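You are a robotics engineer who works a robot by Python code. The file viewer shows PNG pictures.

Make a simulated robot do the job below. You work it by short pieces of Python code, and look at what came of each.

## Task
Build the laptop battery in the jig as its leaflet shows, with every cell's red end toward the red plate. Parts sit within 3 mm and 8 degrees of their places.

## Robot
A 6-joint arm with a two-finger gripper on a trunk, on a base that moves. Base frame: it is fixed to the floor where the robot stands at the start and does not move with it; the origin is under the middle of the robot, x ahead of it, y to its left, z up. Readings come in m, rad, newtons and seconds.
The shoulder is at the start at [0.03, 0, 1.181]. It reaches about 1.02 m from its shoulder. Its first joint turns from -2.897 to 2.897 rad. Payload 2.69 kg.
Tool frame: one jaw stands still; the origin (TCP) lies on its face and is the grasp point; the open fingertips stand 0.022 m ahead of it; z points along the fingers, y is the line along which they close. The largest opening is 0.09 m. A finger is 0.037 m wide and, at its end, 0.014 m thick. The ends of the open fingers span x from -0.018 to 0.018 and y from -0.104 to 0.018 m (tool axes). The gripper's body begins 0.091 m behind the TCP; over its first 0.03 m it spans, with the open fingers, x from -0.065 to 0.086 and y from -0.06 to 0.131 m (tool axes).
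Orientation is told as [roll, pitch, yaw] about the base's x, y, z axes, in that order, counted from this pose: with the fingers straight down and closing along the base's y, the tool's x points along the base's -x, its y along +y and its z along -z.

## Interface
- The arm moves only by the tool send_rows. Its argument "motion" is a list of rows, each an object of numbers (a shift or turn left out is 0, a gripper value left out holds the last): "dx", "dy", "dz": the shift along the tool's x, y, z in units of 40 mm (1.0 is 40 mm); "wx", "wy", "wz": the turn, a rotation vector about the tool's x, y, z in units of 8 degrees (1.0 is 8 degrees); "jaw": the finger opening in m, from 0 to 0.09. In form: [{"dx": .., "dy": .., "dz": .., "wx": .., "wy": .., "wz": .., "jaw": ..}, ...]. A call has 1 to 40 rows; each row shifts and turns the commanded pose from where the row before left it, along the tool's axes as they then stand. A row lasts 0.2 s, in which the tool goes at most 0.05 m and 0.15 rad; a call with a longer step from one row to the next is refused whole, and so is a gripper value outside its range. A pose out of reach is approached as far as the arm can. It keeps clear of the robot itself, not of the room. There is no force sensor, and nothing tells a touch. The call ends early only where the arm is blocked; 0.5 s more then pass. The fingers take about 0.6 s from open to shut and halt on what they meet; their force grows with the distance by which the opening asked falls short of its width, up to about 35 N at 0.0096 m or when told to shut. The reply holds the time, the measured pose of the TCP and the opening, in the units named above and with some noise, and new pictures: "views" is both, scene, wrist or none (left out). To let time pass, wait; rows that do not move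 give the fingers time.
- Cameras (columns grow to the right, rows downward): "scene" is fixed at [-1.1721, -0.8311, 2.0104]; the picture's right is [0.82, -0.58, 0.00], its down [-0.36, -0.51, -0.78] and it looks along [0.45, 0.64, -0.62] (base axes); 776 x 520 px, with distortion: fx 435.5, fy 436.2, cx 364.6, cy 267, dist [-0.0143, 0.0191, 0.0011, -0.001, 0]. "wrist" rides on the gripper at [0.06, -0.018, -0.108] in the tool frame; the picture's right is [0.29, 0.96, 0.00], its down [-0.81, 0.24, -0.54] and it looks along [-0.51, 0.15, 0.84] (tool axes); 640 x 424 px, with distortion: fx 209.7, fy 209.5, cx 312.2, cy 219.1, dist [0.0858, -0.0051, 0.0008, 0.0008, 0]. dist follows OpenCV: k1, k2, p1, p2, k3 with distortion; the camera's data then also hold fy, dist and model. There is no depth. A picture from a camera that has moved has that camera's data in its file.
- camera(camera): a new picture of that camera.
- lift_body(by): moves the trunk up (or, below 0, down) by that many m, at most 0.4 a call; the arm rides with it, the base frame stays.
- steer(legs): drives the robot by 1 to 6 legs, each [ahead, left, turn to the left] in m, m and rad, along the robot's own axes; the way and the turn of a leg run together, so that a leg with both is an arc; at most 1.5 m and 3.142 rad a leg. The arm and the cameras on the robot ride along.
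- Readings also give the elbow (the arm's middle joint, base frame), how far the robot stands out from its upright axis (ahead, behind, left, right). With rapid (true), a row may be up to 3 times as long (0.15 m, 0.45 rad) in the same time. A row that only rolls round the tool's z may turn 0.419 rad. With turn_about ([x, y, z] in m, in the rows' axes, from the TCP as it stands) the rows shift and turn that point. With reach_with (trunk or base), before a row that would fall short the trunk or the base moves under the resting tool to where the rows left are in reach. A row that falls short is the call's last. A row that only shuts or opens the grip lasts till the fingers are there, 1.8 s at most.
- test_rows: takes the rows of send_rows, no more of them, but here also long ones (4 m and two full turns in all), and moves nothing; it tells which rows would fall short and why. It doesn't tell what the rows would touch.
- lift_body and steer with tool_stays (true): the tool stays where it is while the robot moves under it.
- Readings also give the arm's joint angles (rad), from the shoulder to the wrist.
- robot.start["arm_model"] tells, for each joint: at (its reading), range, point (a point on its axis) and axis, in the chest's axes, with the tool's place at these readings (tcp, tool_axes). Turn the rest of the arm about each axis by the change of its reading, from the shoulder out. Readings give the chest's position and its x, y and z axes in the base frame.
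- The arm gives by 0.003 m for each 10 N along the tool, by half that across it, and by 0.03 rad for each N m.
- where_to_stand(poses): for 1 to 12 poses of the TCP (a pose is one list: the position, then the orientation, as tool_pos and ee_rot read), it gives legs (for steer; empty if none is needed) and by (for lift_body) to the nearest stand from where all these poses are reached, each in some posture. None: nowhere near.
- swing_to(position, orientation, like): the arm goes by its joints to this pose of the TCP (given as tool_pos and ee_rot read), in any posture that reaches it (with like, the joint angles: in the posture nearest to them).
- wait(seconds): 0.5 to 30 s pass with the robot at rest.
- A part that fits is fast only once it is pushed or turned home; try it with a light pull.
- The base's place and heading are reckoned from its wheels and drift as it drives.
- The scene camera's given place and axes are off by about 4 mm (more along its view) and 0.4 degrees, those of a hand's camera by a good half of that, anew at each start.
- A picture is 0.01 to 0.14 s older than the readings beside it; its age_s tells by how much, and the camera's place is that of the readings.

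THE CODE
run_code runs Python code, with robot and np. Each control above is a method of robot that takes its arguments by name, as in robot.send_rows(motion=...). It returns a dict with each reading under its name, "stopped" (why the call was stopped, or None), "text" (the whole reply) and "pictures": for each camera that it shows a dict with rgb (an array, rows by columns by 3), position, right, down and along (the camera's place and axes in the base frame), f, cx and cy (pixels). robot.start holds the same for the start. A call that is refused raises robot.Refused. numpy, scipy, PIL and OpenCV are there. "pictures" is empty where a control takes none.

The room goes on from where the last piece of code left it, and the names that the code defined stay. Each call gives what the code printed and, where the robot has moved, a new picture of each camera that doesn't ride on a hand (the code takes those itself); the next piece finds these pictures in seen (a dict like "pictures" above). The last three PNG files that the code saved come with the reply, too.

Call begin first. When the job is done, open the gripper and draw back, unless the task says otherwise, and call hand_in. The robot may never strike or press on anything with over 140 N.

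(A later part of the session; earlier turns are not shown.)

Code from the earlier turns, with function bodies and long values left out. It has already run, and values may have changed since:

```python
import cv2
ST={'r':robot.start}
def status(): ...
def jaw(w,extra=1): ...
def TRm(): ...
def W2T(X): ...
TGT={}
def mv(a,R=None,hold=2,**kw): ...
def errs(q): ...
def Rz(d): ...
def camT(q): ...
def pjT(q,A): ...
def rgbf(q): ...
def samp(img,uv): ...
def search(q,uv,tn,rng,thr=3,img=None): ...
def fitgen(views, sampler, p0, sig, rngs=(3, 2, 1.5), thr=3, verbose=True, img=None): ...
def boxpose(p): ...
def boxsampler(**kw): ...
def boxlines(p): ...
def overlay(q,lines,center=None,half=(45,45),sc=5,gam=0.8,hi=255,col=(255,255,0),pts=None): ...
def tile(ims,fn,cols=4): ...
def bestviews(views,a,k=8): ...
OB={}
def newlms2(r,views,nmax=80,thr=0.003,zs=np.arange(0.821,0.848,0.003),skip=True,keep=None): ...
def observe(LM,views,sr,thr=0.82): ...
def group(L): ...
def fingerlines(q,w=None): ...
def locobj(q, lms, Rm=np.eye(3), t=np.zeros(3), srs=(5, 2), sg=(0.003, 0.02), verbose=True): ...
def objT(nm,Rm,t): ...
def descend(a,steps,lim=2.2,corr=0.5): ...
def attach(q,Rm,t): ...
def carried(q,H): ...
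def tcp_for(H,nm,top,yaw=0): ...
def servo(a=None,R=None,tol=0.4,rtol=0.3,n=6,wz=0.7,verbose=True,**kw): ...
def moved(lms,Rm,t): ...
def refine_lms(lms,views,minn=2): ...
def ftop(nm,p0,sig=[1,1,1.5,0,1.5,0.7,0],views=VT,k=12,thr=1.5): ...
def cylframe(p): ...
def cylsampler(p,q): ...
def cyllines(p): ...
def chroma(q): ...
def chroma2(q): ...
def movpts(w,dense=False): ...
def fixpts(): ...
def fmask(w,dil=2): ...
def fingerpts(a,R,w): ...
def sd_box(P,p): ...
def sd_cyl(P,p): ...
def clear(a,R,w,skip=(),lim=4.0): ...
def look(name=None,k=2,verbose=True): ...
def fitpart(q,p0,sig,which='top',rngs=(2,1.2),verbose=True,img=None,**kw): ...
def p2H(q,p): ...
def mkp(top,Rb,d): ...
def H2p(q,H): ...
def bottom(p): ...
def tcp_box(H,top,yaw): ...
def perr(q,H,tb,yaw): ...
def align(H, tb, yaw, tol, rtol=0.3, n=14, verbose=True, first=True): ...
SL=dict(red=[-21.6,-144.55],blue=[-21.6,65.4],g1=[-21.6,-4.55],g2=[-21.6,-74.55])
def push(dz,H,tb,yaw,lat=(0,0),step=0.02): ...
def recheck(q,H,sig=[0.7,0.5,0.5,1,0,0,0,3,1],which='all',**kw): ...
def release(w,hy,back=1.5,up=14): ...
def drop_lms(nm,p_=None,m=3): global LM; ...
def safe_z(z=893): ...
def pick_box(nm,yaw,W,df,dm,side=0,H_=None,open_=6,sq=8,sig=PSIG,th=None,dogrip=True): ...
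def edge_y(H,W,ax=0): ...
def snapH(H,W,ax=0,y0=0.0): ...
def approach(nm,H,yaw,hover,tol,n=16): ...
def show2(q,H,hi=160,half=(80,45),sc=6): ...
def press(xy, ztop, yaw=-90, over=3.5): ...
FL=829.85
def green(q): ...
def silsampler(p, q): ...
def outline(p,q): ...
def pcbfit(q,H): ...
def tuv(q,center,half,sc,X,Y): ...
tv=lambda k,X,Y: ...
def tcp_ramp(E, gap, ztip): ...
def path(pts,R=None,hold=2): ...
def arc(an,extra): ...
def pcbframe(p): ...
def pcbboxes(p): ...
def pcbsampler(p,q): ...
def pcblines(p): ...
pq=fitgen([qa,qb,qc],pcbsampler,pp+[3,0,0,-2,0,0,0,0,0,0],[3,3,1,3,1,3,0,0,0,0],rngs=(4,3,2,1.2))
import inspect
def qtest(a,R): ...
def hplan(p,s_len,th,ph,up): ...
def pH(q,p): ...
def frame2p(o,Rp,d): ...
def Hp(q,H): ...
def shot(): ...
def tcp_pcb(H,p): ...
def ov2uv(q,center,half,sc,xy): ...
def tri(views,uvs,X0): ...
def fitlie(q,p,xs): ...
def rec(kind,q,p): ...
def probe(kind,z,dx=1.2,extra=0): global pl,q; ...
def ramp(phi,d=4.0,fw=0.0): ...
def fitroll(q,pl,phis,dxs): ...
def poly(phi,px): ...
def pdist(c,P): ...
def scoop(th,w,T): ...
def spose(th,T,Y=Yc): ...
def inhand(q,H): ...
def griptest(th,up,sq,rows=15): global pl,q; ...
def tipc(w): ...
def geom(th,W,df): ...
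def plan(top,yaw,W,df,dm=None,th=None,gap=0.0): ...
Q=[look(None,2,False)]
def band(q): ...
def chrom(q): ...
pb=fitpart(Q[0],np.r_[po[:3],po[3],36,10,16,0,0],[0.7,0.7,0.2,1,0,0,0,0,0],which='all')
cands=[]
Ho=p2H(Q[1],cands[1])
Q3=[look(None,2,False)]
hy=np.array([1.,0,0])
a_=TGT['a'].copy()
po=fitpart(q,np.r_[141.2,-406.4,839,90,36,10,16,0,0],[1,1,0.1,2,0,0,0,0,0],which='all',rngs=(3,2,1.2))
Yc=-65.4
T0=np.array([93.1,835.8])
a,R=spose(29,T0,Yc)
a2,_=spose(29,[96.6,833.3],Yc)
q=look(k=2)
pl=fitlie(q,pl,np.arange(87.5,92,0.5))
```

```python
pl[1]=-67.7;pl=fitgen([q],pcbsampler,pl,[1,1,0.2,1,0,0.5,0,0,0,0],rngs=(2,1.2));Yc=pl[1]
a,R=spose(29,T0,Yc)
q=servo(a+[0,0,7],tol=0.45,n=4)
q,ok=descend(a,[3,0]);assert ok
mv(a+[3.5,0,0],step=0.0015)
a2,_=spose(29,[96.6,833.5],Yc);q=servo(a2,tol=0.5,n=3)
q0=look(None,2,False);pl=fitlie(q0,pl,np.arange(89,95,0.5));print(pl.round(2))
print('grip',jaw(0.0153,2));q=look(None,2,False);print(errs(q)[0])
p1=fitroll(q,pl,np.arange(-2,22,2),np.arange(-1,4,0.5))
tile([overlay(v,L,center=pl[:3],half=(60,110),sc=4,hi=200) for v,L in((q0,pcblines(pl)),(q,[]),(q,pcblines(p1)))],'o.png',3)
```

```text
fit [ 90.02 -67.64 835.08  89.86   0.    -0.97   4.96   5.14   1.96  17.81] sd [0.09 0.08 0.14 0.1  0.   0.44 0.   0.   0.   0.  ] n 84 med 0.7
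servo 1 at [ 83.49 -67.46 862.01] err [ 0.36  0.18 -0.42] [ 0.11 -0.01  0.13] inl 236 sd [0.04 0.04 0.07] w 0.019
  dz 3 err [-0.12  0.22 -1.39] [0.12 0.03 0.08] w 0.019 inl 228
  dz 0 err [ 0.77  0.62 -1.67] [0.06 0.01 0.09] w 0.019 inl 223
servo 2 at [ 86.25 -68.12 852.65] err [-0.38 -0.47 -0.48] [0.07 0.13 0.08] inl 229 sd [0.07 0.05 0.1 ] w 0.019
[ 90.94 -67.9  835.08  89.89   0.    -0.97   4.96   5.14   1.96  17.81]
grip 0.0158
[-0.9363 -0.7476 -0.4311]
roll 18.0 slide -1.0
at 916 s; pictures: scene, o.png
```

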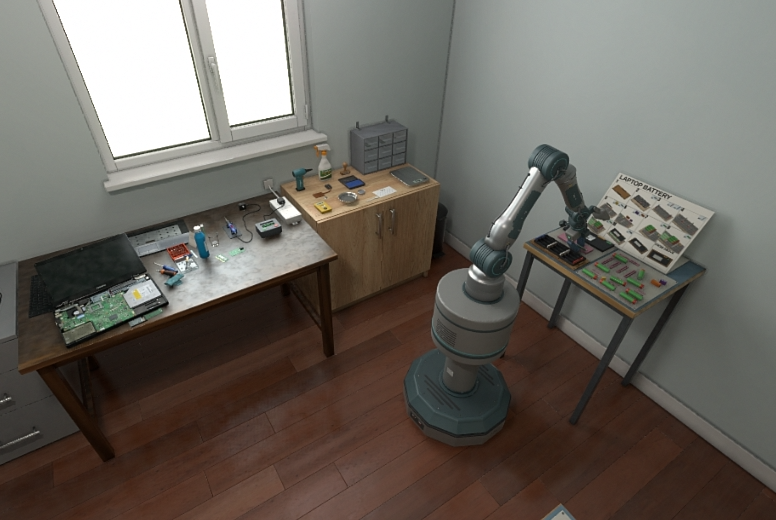

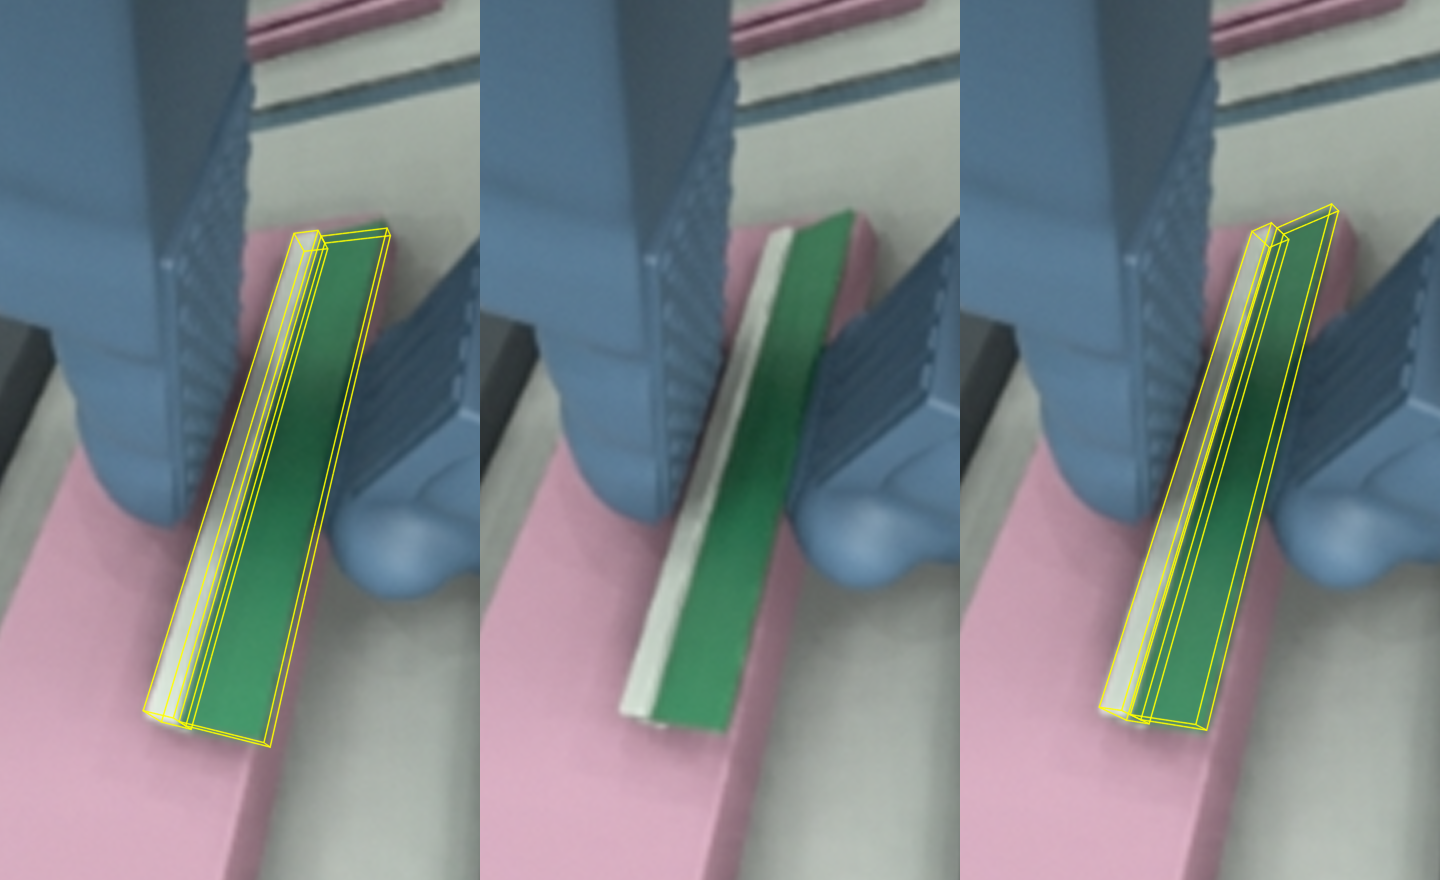

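```python
def state(q,p1):
    p1=fitgen([q],pcbsampler,p1,[1,1,0.2,1,0.2,5,0,0,0,0],rngs=(2,1.2),verbose=False)
    o,Rp=pcbframe(p1);piv=o-Rp[:,1]*2.57;E=o+Rp[:,2]*17.8-Rp[:,1]*0.98
    y,z=tipc(q['jaw']*1e3);c=W2T(q['P'])+(TRm().T@q['R'])@[0,y,z];v=(E-c)[[0,2]]
    print('roll %.1f yaw %.1f'%(p1[5],p1[3]),'pivot',piv.round(1),'round',c.round(1),'n %.0f dist %.1f'%(np.degrees(np.arctan2(v[1],v[0])),np.linalg.norm(v)),'in pcb frame',((c-o)@Rp).round(1))
    return p1,piv,c
p1,piv,c=state(q,p1)
def arc(p1,to,inward=0.5,stp=6):
    phs=np.linspace(p1[5],to,int(abs(to-p1[5])/stp)+2)[1:];e=lambda ph,r:r*np.array([-np.cos(np.radians(ph+5.1)),0,np.sin(np.radians(ph+5.1))])
    a0=TGT['a'].copy();return [a0+e(ph,17.87-inward*(i+1)/len(phs))-e(p1[5],17.87) for i,ph in enumerate(phs)]
path(arc(p1,43,0.7));q=look(None,2,False);print(errs(q)[0])
pl[0]=piv[0];p1=fitroll(q,pl,np.arange(-2,56,3),np.arange(-2,6,1));p1,piv,c=state(q,p1)
tile([overlay(v,L,center=pl[:3],half=(70,120),sc=4,hi=200) for v,L in((q,[]),(q,pcblines(p1)))],'o.png',2)
```

```text
roll 15.5 yaw 90.3 pivot [ 90.5 -67.7 832.6] round [ 68.3 -68.4 834.3] n 40 dist 7.1 in pcb frame [-0.6 -6.8 21.8]
[-0.3852 -0.9152 -0.1702]
roll 52.0 slide 5
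roll 51.8 yaw 89.9 pivot [ 95.9 -67.6 832.7] round [ 74.1 -68.5 841.1] n 29 dist 13.7 in pcb frame [ -1.  -14.5  20.1]
at 918 s; pictures: scene, o.png
```

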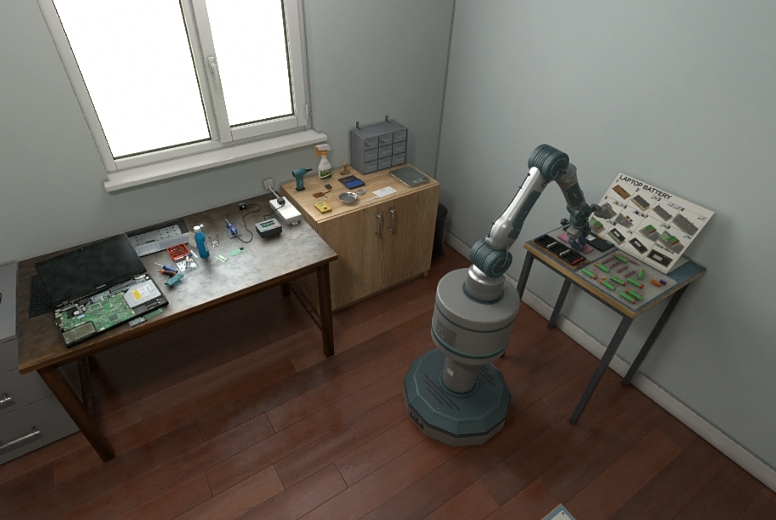

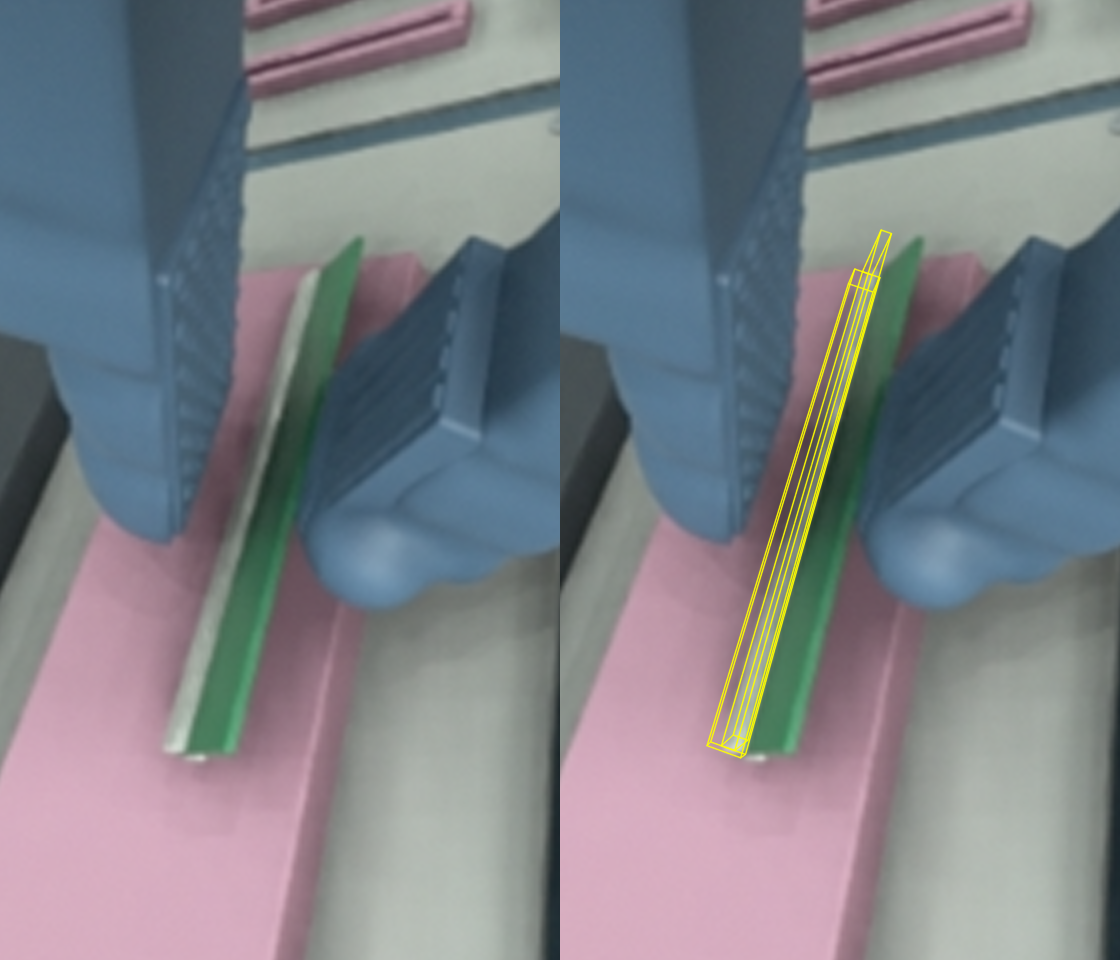

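```python
pl[0]=90.6;p1=fitroll(q,pl,np.arange(36,50,2),np.arange(-1,1.6,0.5));p1,piv,c=state(q,p1);qa=q;pa=p1
path(arc(p1,60,1.2,4));q=look(None,2,False);print(errs(q)[0])
pl[0]=piv[0];p1=fitroll(q,pl,np.arange(54,72,2),np.arange(-1,1.6,0.5));p1,piv,c=state(q,p1)
tile([overlay(v,L,center=pl[:3],half=(60,120),sc=4,hi=200) for v,L in((qa,pcblines(pa)),(q,[]),(q,pcblines(p1)))],'o.png',3)
```

```text
roll 46.0 slide 1.5
roll 44.2 yaw 89.8 pivot [ 93.2 -67.6 832.6] round [ 74.1 -68.5 841.1] n 34 dist 8.9 in pcb frame [-1.  -9.7 19.6]
[-1.093  -1.6203  0.5878]
roll 60.0 slide 0.5
roll 65.2 yaw 90.0 pivot [ 92.3 -68.3 833. ] round [ 78.  -69.3 843.4] n 38 dist 10.4 in pcb frame [ -0.9 -11.1  15.4]
at 919 s; pictures: scene, o.png
```

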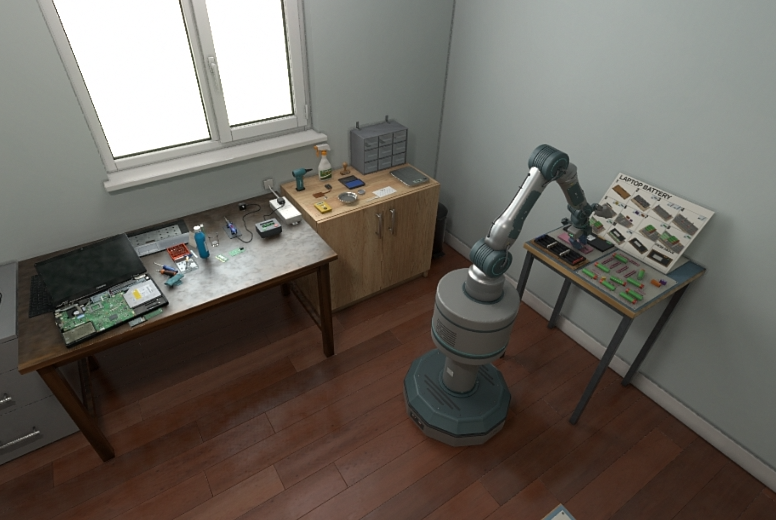

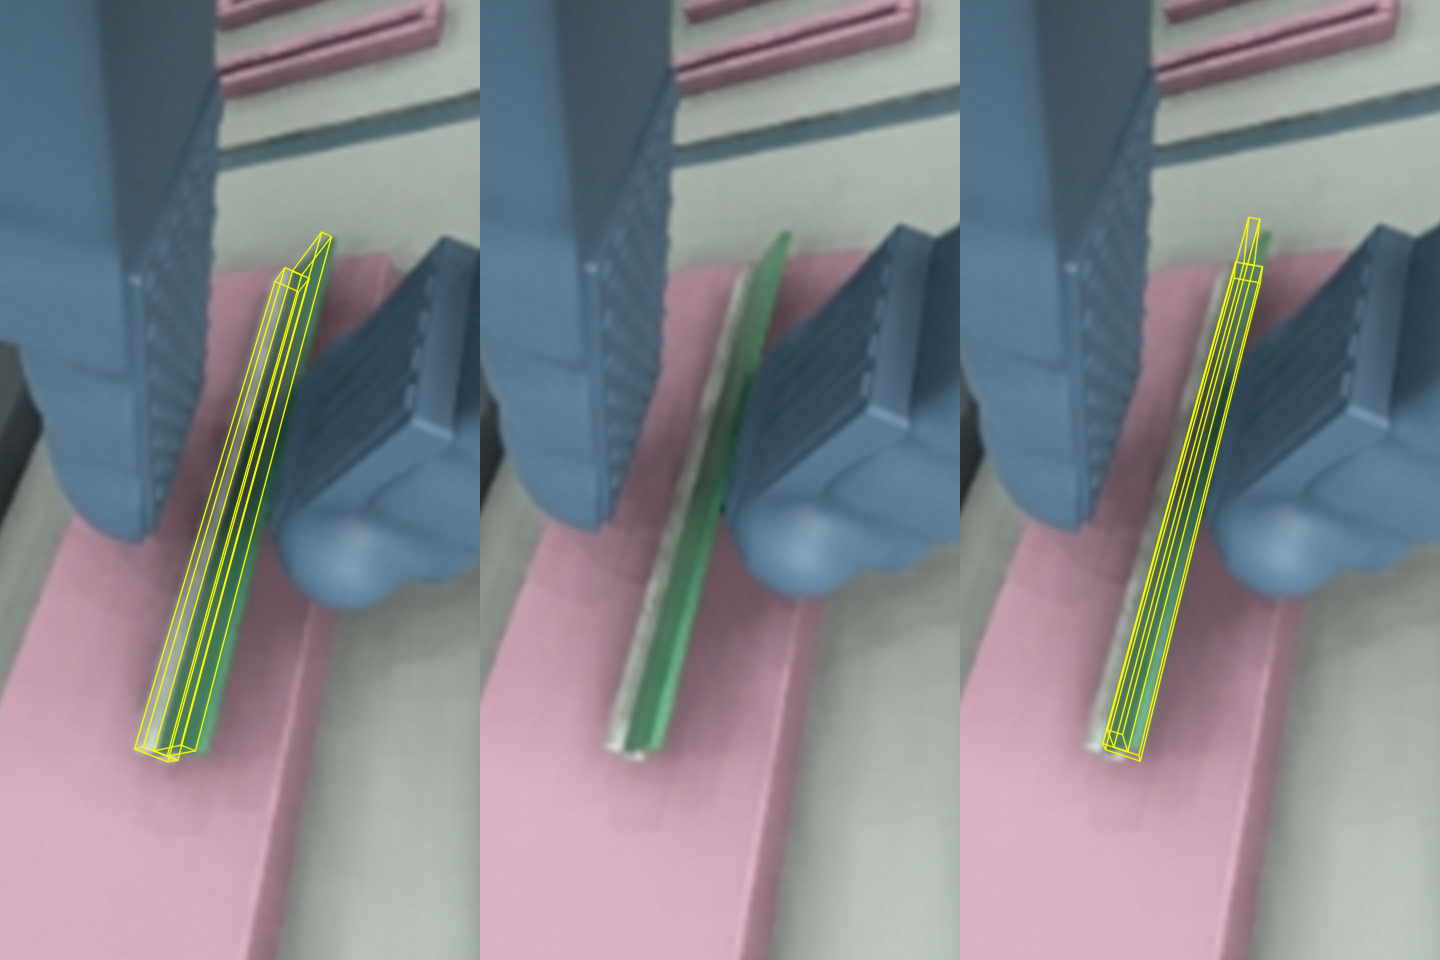

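```python
def renderpcb(q,p,box,ss=3):
    u0,v0,u1,v1=box;im=np.zeros(((v1-v0)*ss,(u1-u0)*ss),np.uint8);C=camT(q)[0]
    B=pcbboxes(p);o,Rp=pcbframe(p);order=[0,1] if (C-o)@Rp[:,2]>p[6] else [1,0]
    for k in order:
        c_,R_,d=B[k];P=c_+np.array([[x,y,z] for x in(-.5,.5) for y in(-.5,.5) for z in(-.5,.5)])*d@R_.T
        # split along the length, for the lens distortion
        for s0 in range(4):
            P=c_+np.array([[x,y,z] for x in(-.5+s0/4,-.25+s0/4) for y in(-.5,.5) for z in(-.5,.5)])*d@R_.T
            uv=((pjT(q,P)-[u0,v0]+0.5)*ss-0.5)
            cv2.fillConvexPoly(im,cv2.convexHull((uv*16).round().astype(np.int32)),k+1,cv2.LINE_8,4)
    sz=(u1-u0,v1-v0)
    return [cv2.GaussianBlur(cv2.resize((im==k).astype(np.float32),sz,interpolation=cv2.INTER_AREA),(0,0),0.7) for k in(1,2)]
def pivp(px,ph,Y,yaw=90):
    r=np.radians(ph);return np.r_[px+2.57*np.sin(r),Y,832.6+2.57*abs(np.cos(r)),yaw,0,ph,pq[6:]]
def colfit(q,pxs,phs,Y):
    uv=pjT(q,np.array([[x,Y+y,z] for x in(75,110) for y in(-48,48) for z in(832,851)]));box=np.r_[np.maximum(uv.min(0).astype(int),0),np.minimum(uv.max(0).astype(int),[639,423])]
    a_=rgbf(q)[box[1]:box[3],box[0]:box[2]];m=q['emask'][box[1]:box[3],box[0]:box[2]]==0
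    gr=(a_[...,1]-a_[...,0])/(a_.sum(-1)/3+5)
    def cost(x):
        W_,G_=renderpcb(q,pivp(*x),box);near=cv2.dilate((W_+G_>0.05).astype(np.uint8),np.ones((25,25)))>0
        return (np.minimum((gr-(-0.27*(1-W_-G_)+0.05*W_+0.6*G_))**2,0.15)*m).sum()
    c,x=min(((cost((px,ph,Y)),(px,ph,Y)) for px in pxs for ph in phs))
    from scipy.optimize import minimize
    x0=np.r_[x,90];r=minimize(cost,x0,method='Nelder-Mead',options=dict(initial_simplex=np.vstack([x0,x0+np.diag([0.6,3,1,0.5])]),xatol=0.05,fatol=0.05))
    p=pivp(*r.x);o,Rp=pcbframe(p);y,z=tipc(q['jaw']*1e3);c=W2T(q['P'])+(TRm().T@q['R'])@[0,y,z]
    print('pivot x, roll, Y, yaw',r.x.round(1),'round',c.round(1),'in pcb frame',((c-o)@Rp).round(1));return p,r.x
pa,xa=colfit(qa,np.arange(89,98,1),np.arange(25,60,4),-67.7);p1,x1=colfit(q,np.arange(89,98,1),np.arange(35,70,4),-67.7)
tile([overlay(v,L,center=pl[:3],half=(60,120),sc=4,hi=200) for v,L in((qa,pcblines(pa)),(q,[]),(q,pcblines(p1)))],'o.png',3)
```

```text
pivot x, roll, Y, yaw [ 92.9  40.  -68.   89.7] round [ 74.1 -68.5 841.1] in pcb frame [-0.7 -8.2 19.8]
pivot x, roll, Y, yaw [ 95.4  48.  -68.2  89.8] round [ 78.  -69.3 843.4] in pcb frame [-1.1 -8.2 19.6]
at 919 s; pictures: o.png
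```

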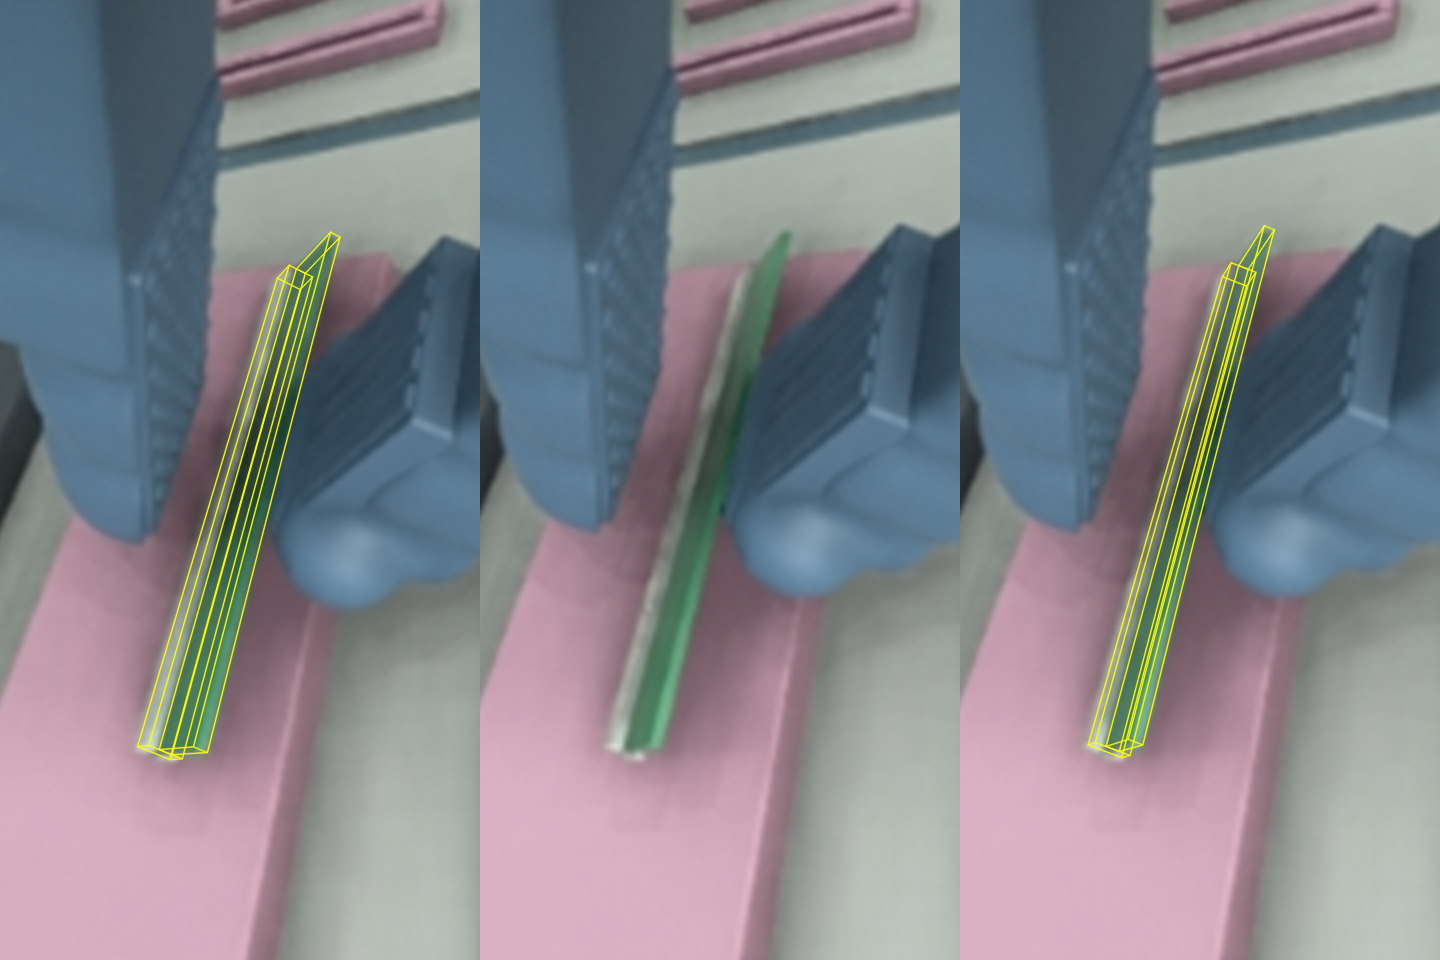

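```python
a0=TGT['a'].copy()
path([a0+[dx,0,dz] for dx,dz in((1,0.6),(2,1.2),(3,1.7),(4,2.2),(5,2.7),(5.7,3.0))]);q=look(None,2,False);print(errs(q)[0])
p1,x1=colfit(q,np.arange(92,101,1),np.r_[np.arange(45,82,4),90],-68.2)
tile([overlay(v,L,center=pl[:3],half=(70,120),sc=4,hi=200) for v,L in((q,[]),(q,pcblines(p1)))],'o.png',2)
```

```text
[-0.5009 -2.0108 -0.8583]
pivot x, roll, Y, yaw [100.3  54.2 -67.6  90. ] round [ 84.3 -69.7 845. ] in pcb frame [-2.  -8.3 19.4]
at 921 s; pictures: scene, o.png
```

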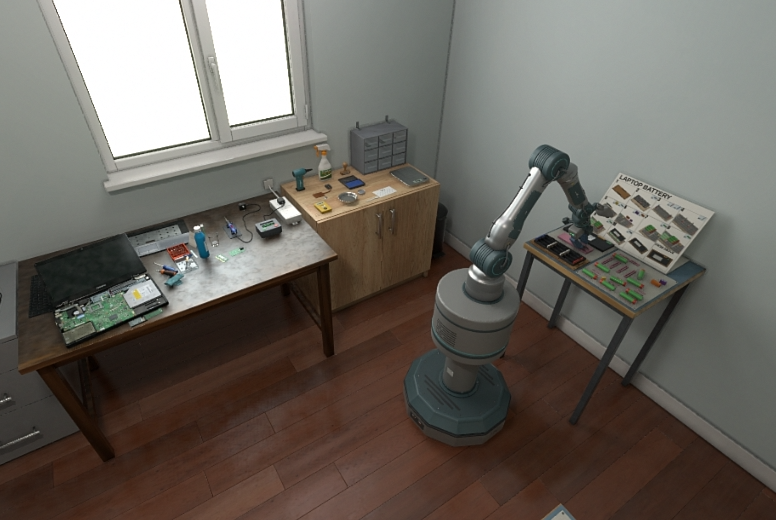

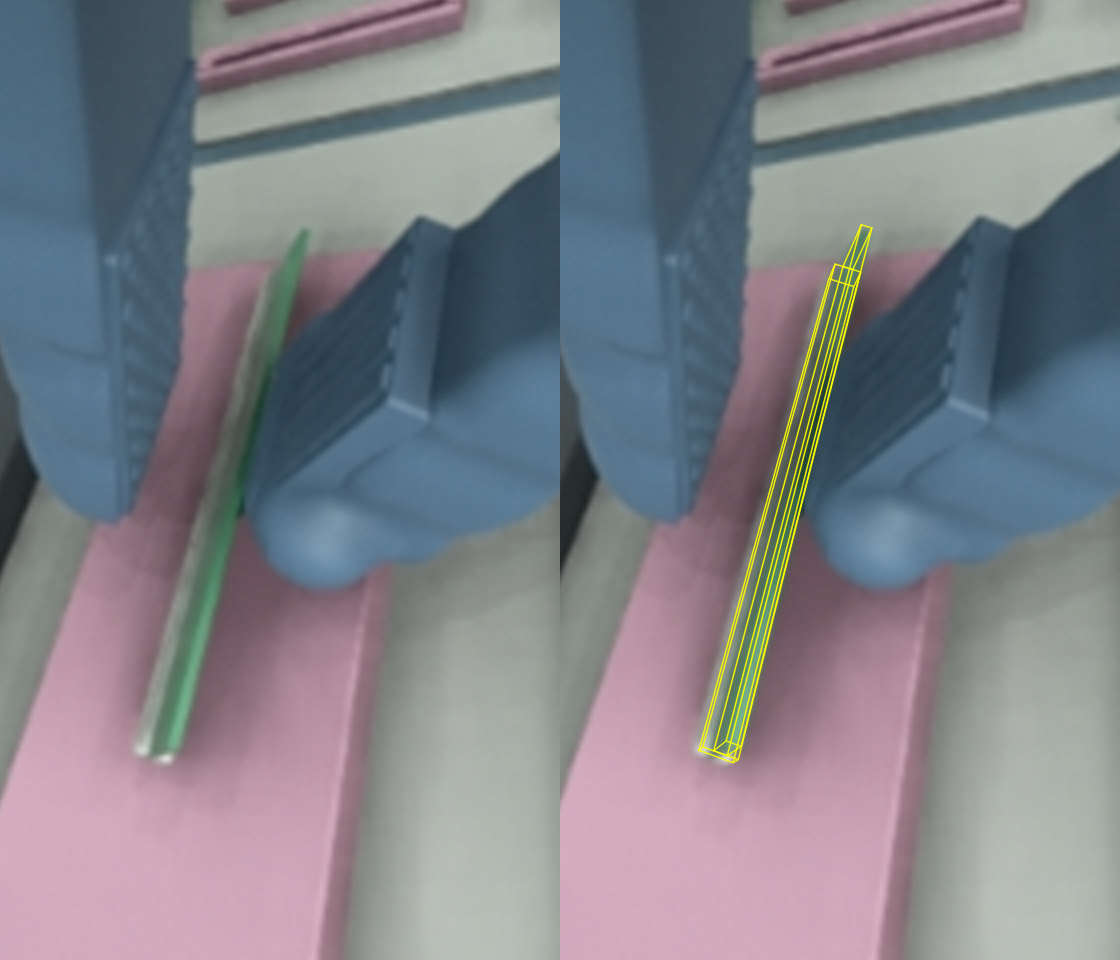

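```python
a0=TGT['a'].copy()
path([a0+[dx,0,dz] for dx,dz in((0.6,1.2),(1.3,2.2),(2.1,3.1),(3,3.9),(4,4.6),(5,5.1),(5.8,5.4))]);q=look(None,2,False);print(errs(q)[0])
p1,x1=colfit(q,np.arange(97,106,1),np.r_[np.arange(45,82,4),90],-68.2)
tile([overlay(v,L,center=p1[:3],half=(70,120),sc=4,hi=200) for v,L in((q,[]),(q,pcblines(p1)))],'o.png',2)
```

```text
[ 0.3784 -2.1883  0.3091]
pivot x, roll, Y, yaw [102.1  88.2 -67.4  89.9] round [ 91.  -69.8 851.5] in pcb frame [ -2.4 -13.   19.3]
at 923 s; pictures: scene, o.png
```

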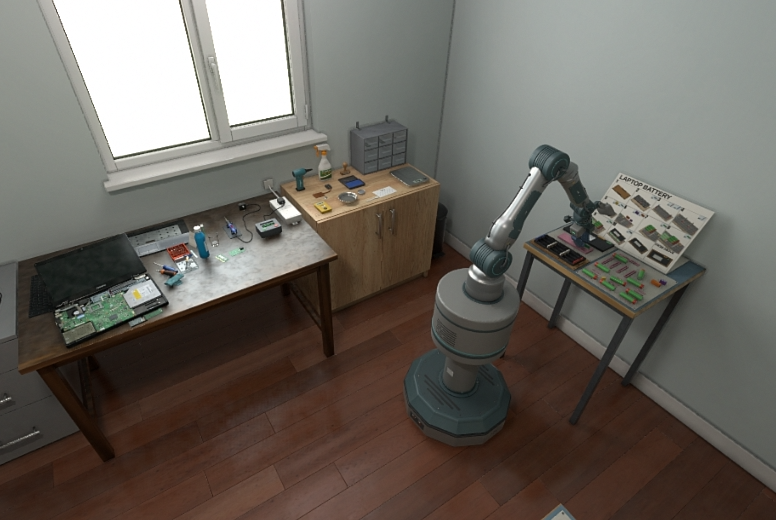

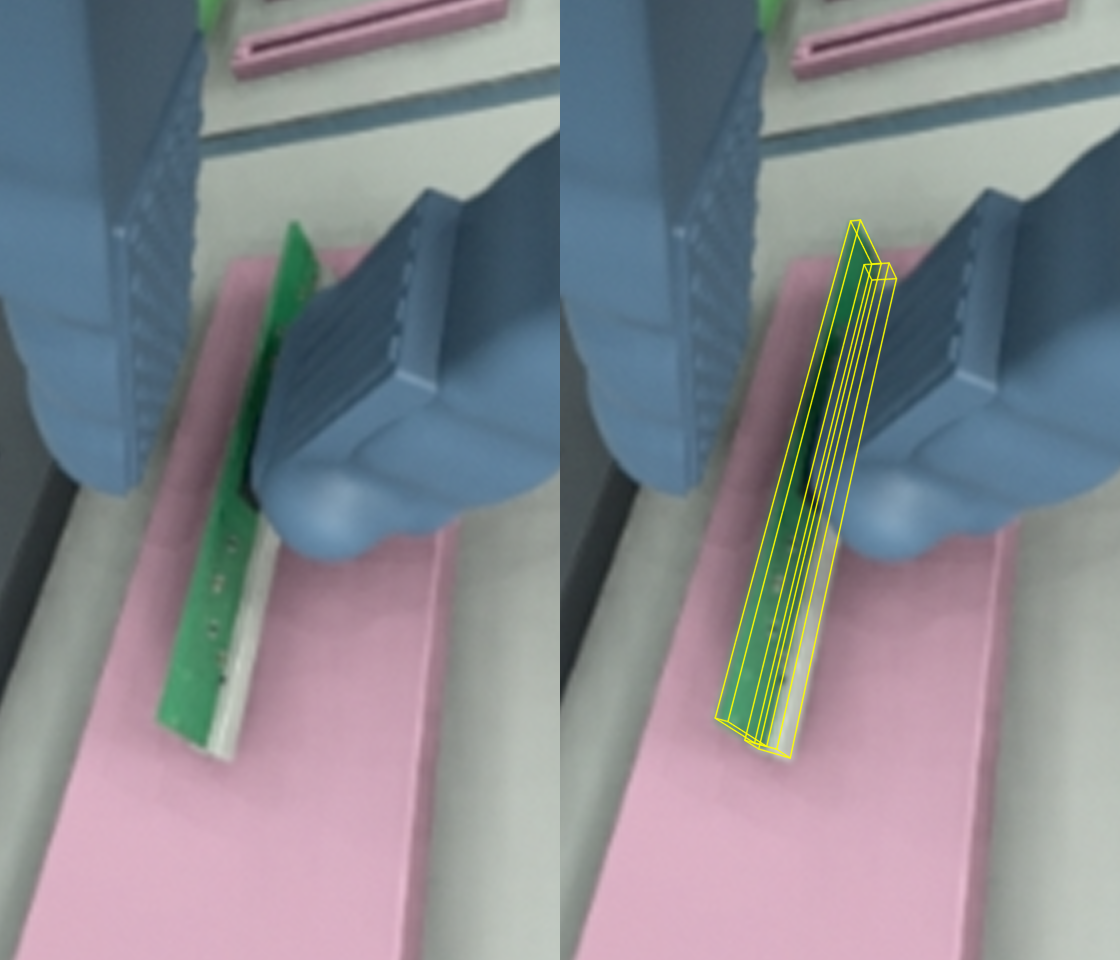

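```python
mv(TGT['a']+[-1.5,0,6],step=0.003,hold=0);mv(TGT['a']+[0,0,25],step=0.01,hold=0);jaw(0.09,2)
VS=[look(None,2,False)]
ps=pivp(102.1,90,-67.4)
def pcbtop(p):
    o,Rp=pcbframe(p);return o+Rp[:,2]*p[9]
def endplan(p,df=10,dm=2.5,off=8.2,dy=2.0,gap=1.5):
    # dy: the hand is turned by this much, so that the round tip sits nearer its middle
    yaw=p[3]-90-dy;a,R,g=plan(pcbtop(p),yaw,88,df,dm,gap=gap)
    return a+Rz(yaw)@[off-44*np.sin(np.radians(dy)),0,0],R,g
a,R,g=endplan(ps);print(a,g)
Rt=TRm().T@R;o,Rp=pcbframe(ps);print('ends in tool',((pcbtop(ps)+Rp[:,0]*44-a)@Rt).round(1),((pcbtop(ps)-Rp[:,0]*44-a)@Rt).round(1))
mv([a[0],a[1],900],R);q=servo(a+[0,0,22],tol=0.6,n=4);q=look(k=3);VS.append(q)
ps=fitgen(VS,pcbsampler,ps,[1,1,0.3,1,0.05,0.3,0,0,0,0.2],rngs=(2,1.2))
tile([overlay(VS[0],pcblines(ps),center=ps[:3],half=(120,100),sc=4,hi=200),overlay(q,pcblines(ps)+fingerlines(q),center=ps[:3],half=(120,100),sc=4,hi=200)],'o.png',2)
```

```text
[112.8775 -23.3283 862.2386] {'w': 86.8, 'th': 9.5, 'dm': np.float64(2.5), 'hy': array([0.0349, 0.9994, 0.    ])}
ends in tool [ 8.2 -2.3 11.6] [  5.1 -89.   -2.9]
servo 1 at [112.33 -22.9  883.89] err [-0.55  0.42 -0.35] [ 0.04  0.09 -0.12] inl 173 sd [0.06 0.04 0.06] w 0.09
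inl 173 T [112.33 -22.91 883.88] rpyT [ 9.54  0.09 -2.12] sd [0.06 0.04 0.06] vs reading [-0.9  1.3 -0. ] vs cmd [ 0.7  0.2 -1.8] w 0.09
fit [104.32 -66.95 832.34  90.13   0.03  90.     4.96   5.14   1.96  17.64] sd [0.06 0.05 0.15 0.05 0.05 0.21 0.   0.   0.   0.13] n 206 med 0.44
at 930 s; pictures: scene, o.png
```

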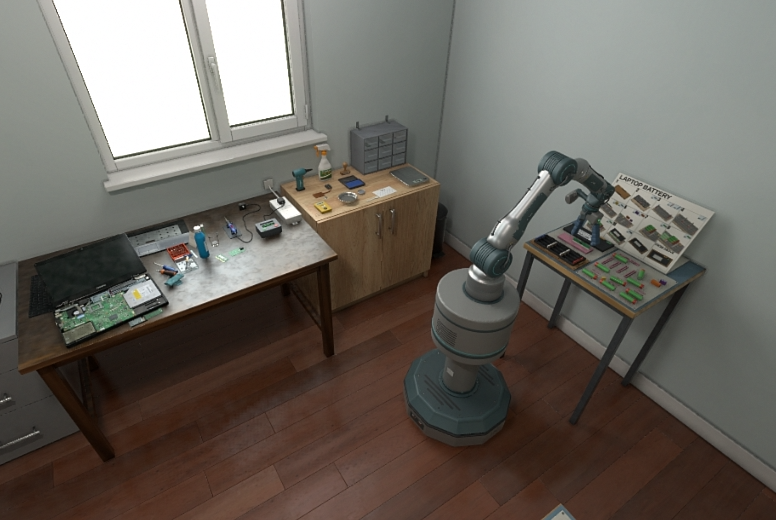

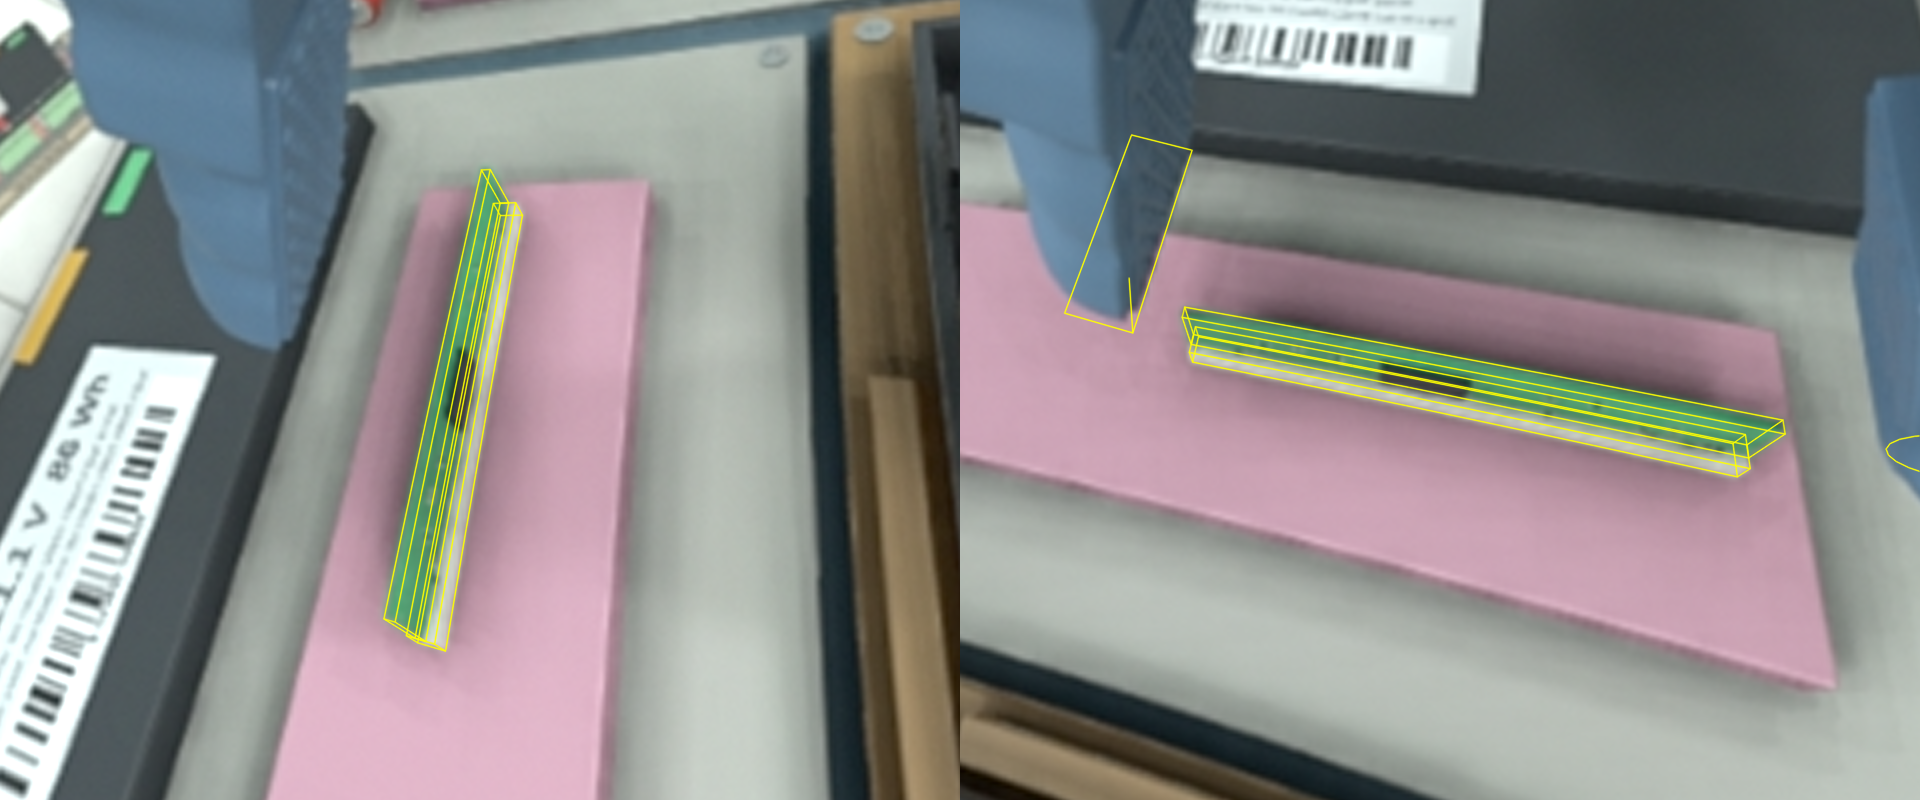

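```python
a,R,g=endplan(ps,gap=1.3)
q=servo(a+[0,0,11],R,tol=0.5,n=4)
q,ok=descend(a,[5,0]);assert ok
q=servo(a-g['hy']*1.0,tol=0.45,n=5)
Q=[look(None,2,False)];SP=[0.5,0.5,0.1,0.7,0.2,3,0,0,0,0]
pb=fitgen(Q,pcbsampler,ps,[0.5,0.5,0.05,0.7,0.05,0.2,0,0,0,0],rngs=(2,1.2))
print('grip',jaw((g['w']-4)*1e-3,2));q=look(None,2,False);Q.append(q);print(errs(q)[0])
pa=fitgen([q],pcbsampler,pb,SP,rngs=(2,1.2));HB=pH(q,pa)
def inh(q,H):
    pe=Hp(q,H);pf=fitgen([q],pcbsampler,pe,SP,rngs=(2,1.2),verbose=False);d=pf-pe
    print('   w',q['jaw'],'change xyz',d[:3].round(2),'yaw/slope/roll',d[3:6].round(1));return pf
mv(TGT['a']+[0,0,3]);q=look(None,2,False);Q.append(q);inh(q,HB)
a1=TGT['a'].copy()
for st in(0.008,0.025):
    mv(a1+[0,50,0.5],step=st,hold=0);mv(a1,step=st);q=look(None,2,False);Q.append(q);inh(q,HB)
tile([overlay(v,pcblines(Hp(v,HB)) if i else pcblines(pb),center=Hp(v,HB)[:3]+[0,0,8],half=(110,35),sc=7,hi=200) for i,v in enumerate(Q)],'o.png',1)
```

```text
servo 1 at [112.01 -23.44 873.39] err [-0.41 -0.37  0.58] [ 0.1   0.24 -0.23] inl 163 sd [0.06 0.04 0.06] w 0.09
  dz 5 err [-1.55 -0.11 -0.19] [ 0.09  0.18 -0.24] w 0.09 inl 148
  dz 0 err [-0.47 -0.01  0.55] [ 0.09  0.2  -0.25] w 0.09 inl 152
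servo 0 at [112.32 -23.92 861.45] err [-0.07  0.15 -0.36] [ 0.1   0.23 -0.24] inl 148 sd [0.07 0.04 0.07] w 0.09
fit [104.36 -66.91 832.34  90.13   0.03  90.07   4.96   5.14   1.96  17.64] sd [0.04 0.07 0.05 0.06 0.05 0.15 0.   0.   0.   0.  ] n 95 med 0.35
grip 0.0864
[-0.5379 -0.4163 -0.4586]
fit [104.22 -66.61 832.35  90.12   0.05  90.12   4.96   5.14   1.96  17.64] sd [0.06 0.1  0.1  0.11 0.2  0.23 0.   0.   0.   0.  ] n 84 med 0.33
   w 0.0864 change xyz [-0.02  0.14  0.01] yaw/slope/roll [-0. -0.  0.]
   w 0.0864 change xyz [-0.02  0.21 -0.  ] yaw/slope/roll [-0.  -0.   0.1]
   w 0.0864 change xyz [-0.03  0.08  0.01] yaw/slope/roll [-0.  -0.   0.1]
at 942 s; pictures: scene
```

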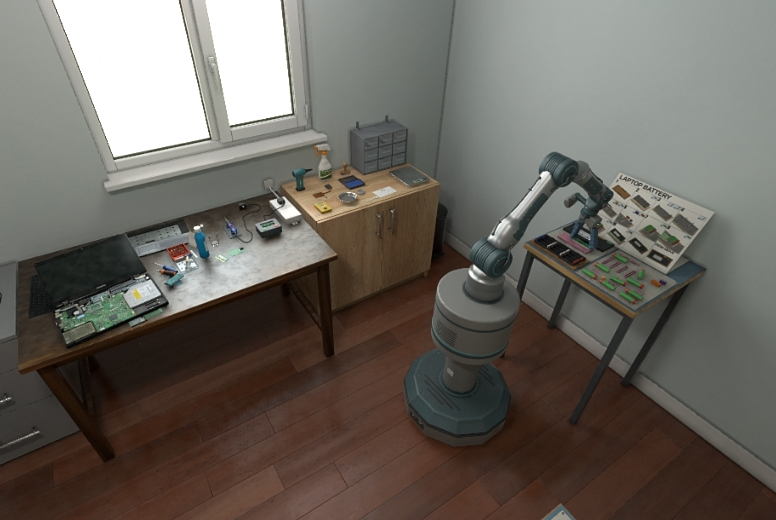

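```python
pm=np.mean([inh(v,HB) for v in Q[1:]],0) if False else None
Hs=[pH(v,fitgen([v],pcbsampler,Hp(v,HB),SP,rngs=(2,1.2),verbose=False)) for v in Q[1:]]
HB['t']=np.mean([h['t'] for h in Hs],0);print(HB['t'],np.std([h['t'] for h in Hs],0))
def ptarget(h): return np.r_[SL['pcb'],FL+h,90,0,90,HB['d']]
a,R=tcp_pcb(HB,ptarget(2.8));print(a,clear(a,R,86.4),clear(a,R,90))
mv([TGT['a'][0],a[1],TGT['a'][2]+1],R,step=0.012,hold=0);print(ST['r']['width'])
mv([TGT['a'][0],a[1],a[2]+15],step=0.006,hold=0)
mv(a+[0,0,15],step=0.01);print(ST['r']['width'])
q=servo(a+[0,0,12],tol=0.6,n=3);q=look(k=3);pf=inh(q,HB);print(Hp(q,HB).round(2))
pk=pcblines(ptarget(0))[:12]
tile([overlay(q,L,center=pf[:3],half=(130,45),sc=6,hi=130) for L in([],pcblines(Hp(q,HB))[:12])],'o.png',1)
```

```text
[  5.9436 -46.4754  21.652 ] [0.0067 0.0671 0.0188]
[ 28.7222  60.3514 861.6231] [('fixed', 'blue', 0.6), ('fixed', 'back', 0.4), ('fixed', 'left', 1.1), ('fixed', 'part', 0.5), ('moving', 'back', 0.5), ('moving', 'part', 0.6)] [('fixed', 'blue', 0.6), ('fixed', 'back', 0.4), ('fixed', 'left', 1.1), ('fixed', 'part', 0.5), ('moving', 'back', 2.1), ('moving', 'part', 2.1)]
0.0864
0.0864
servo 1 at [ 28.19  60.78 873.57] err [-0.53  0.42 -0.05] [-0.13 -0.26 -0.19] inl 178 sd [0.03 0.04 0.07] w 0.0864
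inl 177 T [ 28.19  60.78 873.58] rpyT [ 9.34 -0.11 -2.43] sd [0.03 0.04 0.07] vs reading [-1.3  0.7  0.4] vs cmd [-2.2  0.6 -1.3] w 0.0864
   w 0.0864 change xyz [-0.19 -0.05  0.03] yaw/slope/roll [ 0.  -0.   0.6]
[ 20.52  18.72 844.66  89.81  -0.12  89.74   4.96   5.14   1.96  17.64]
at 948 s; pictures: scene, o.png
```

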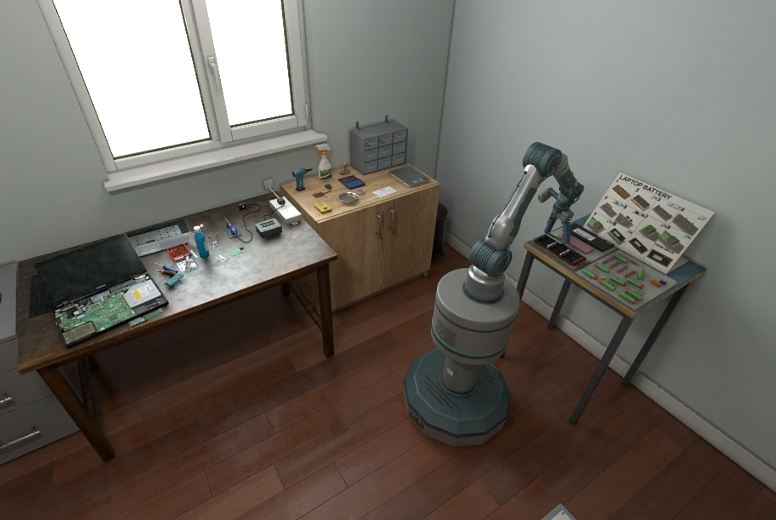

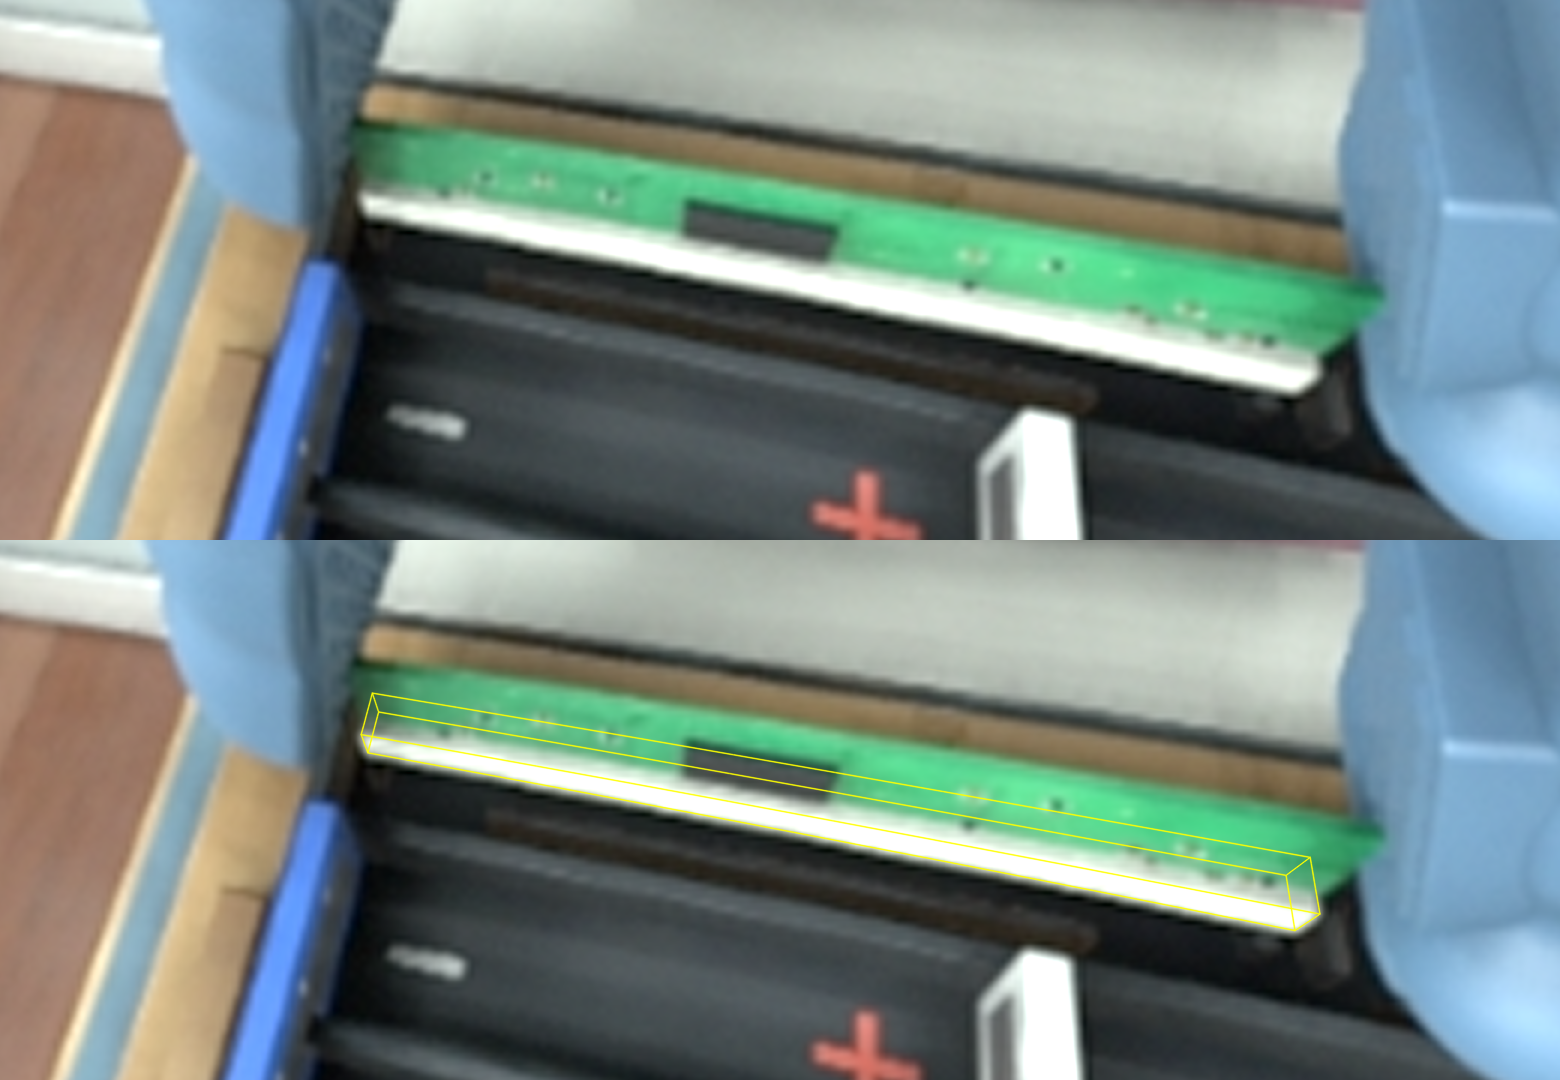

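```python
Rb=HB['R']*np.array([1,-1,1]);HX=dict(t=HB['t']+HB['R'][:,2]*HB['d'][3],R=Rb,d=np.array([88,5,HB['d'][3]]))
tb=np.array(SL['pcb']+[FL]);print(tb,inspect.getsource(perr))
q,ok=align(HX,tb+[0,0,12],90,0.5,rtol=0.15,n=6);print(ok)
q,ok=align(HX,tb+[0,0,7.4],90,np.array([0.22,0.25,0.6]),rtol=0.15,n=16);print(ok)
tile([overlay(q,L,center=tb+[0,0,8],half=(130,45),sc=6,hi=110) for L in([],pcblines(ptarget(0))[:12])],'o.png',1)
```

```text
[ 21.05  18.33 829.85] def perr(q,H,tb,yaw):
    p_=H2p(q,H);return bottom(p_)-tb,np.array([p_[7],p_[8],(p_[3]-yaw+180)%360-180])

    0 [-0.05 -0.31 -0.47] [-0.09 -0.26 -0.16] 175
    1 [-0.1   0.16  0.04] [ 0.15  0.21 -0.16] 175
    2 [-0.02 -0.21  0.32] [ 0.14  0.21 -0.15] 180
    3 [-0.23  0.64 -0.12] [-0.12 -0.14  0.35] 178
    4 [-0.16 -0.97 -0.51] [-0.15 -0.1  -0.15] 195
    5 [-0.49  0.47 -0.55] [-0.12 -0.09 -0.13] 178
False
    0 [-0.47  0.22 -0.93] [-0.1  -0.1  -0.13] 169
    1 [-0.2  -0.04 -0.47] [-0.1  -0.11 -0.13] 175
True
at 956 s; pictures: scene, o.png
```

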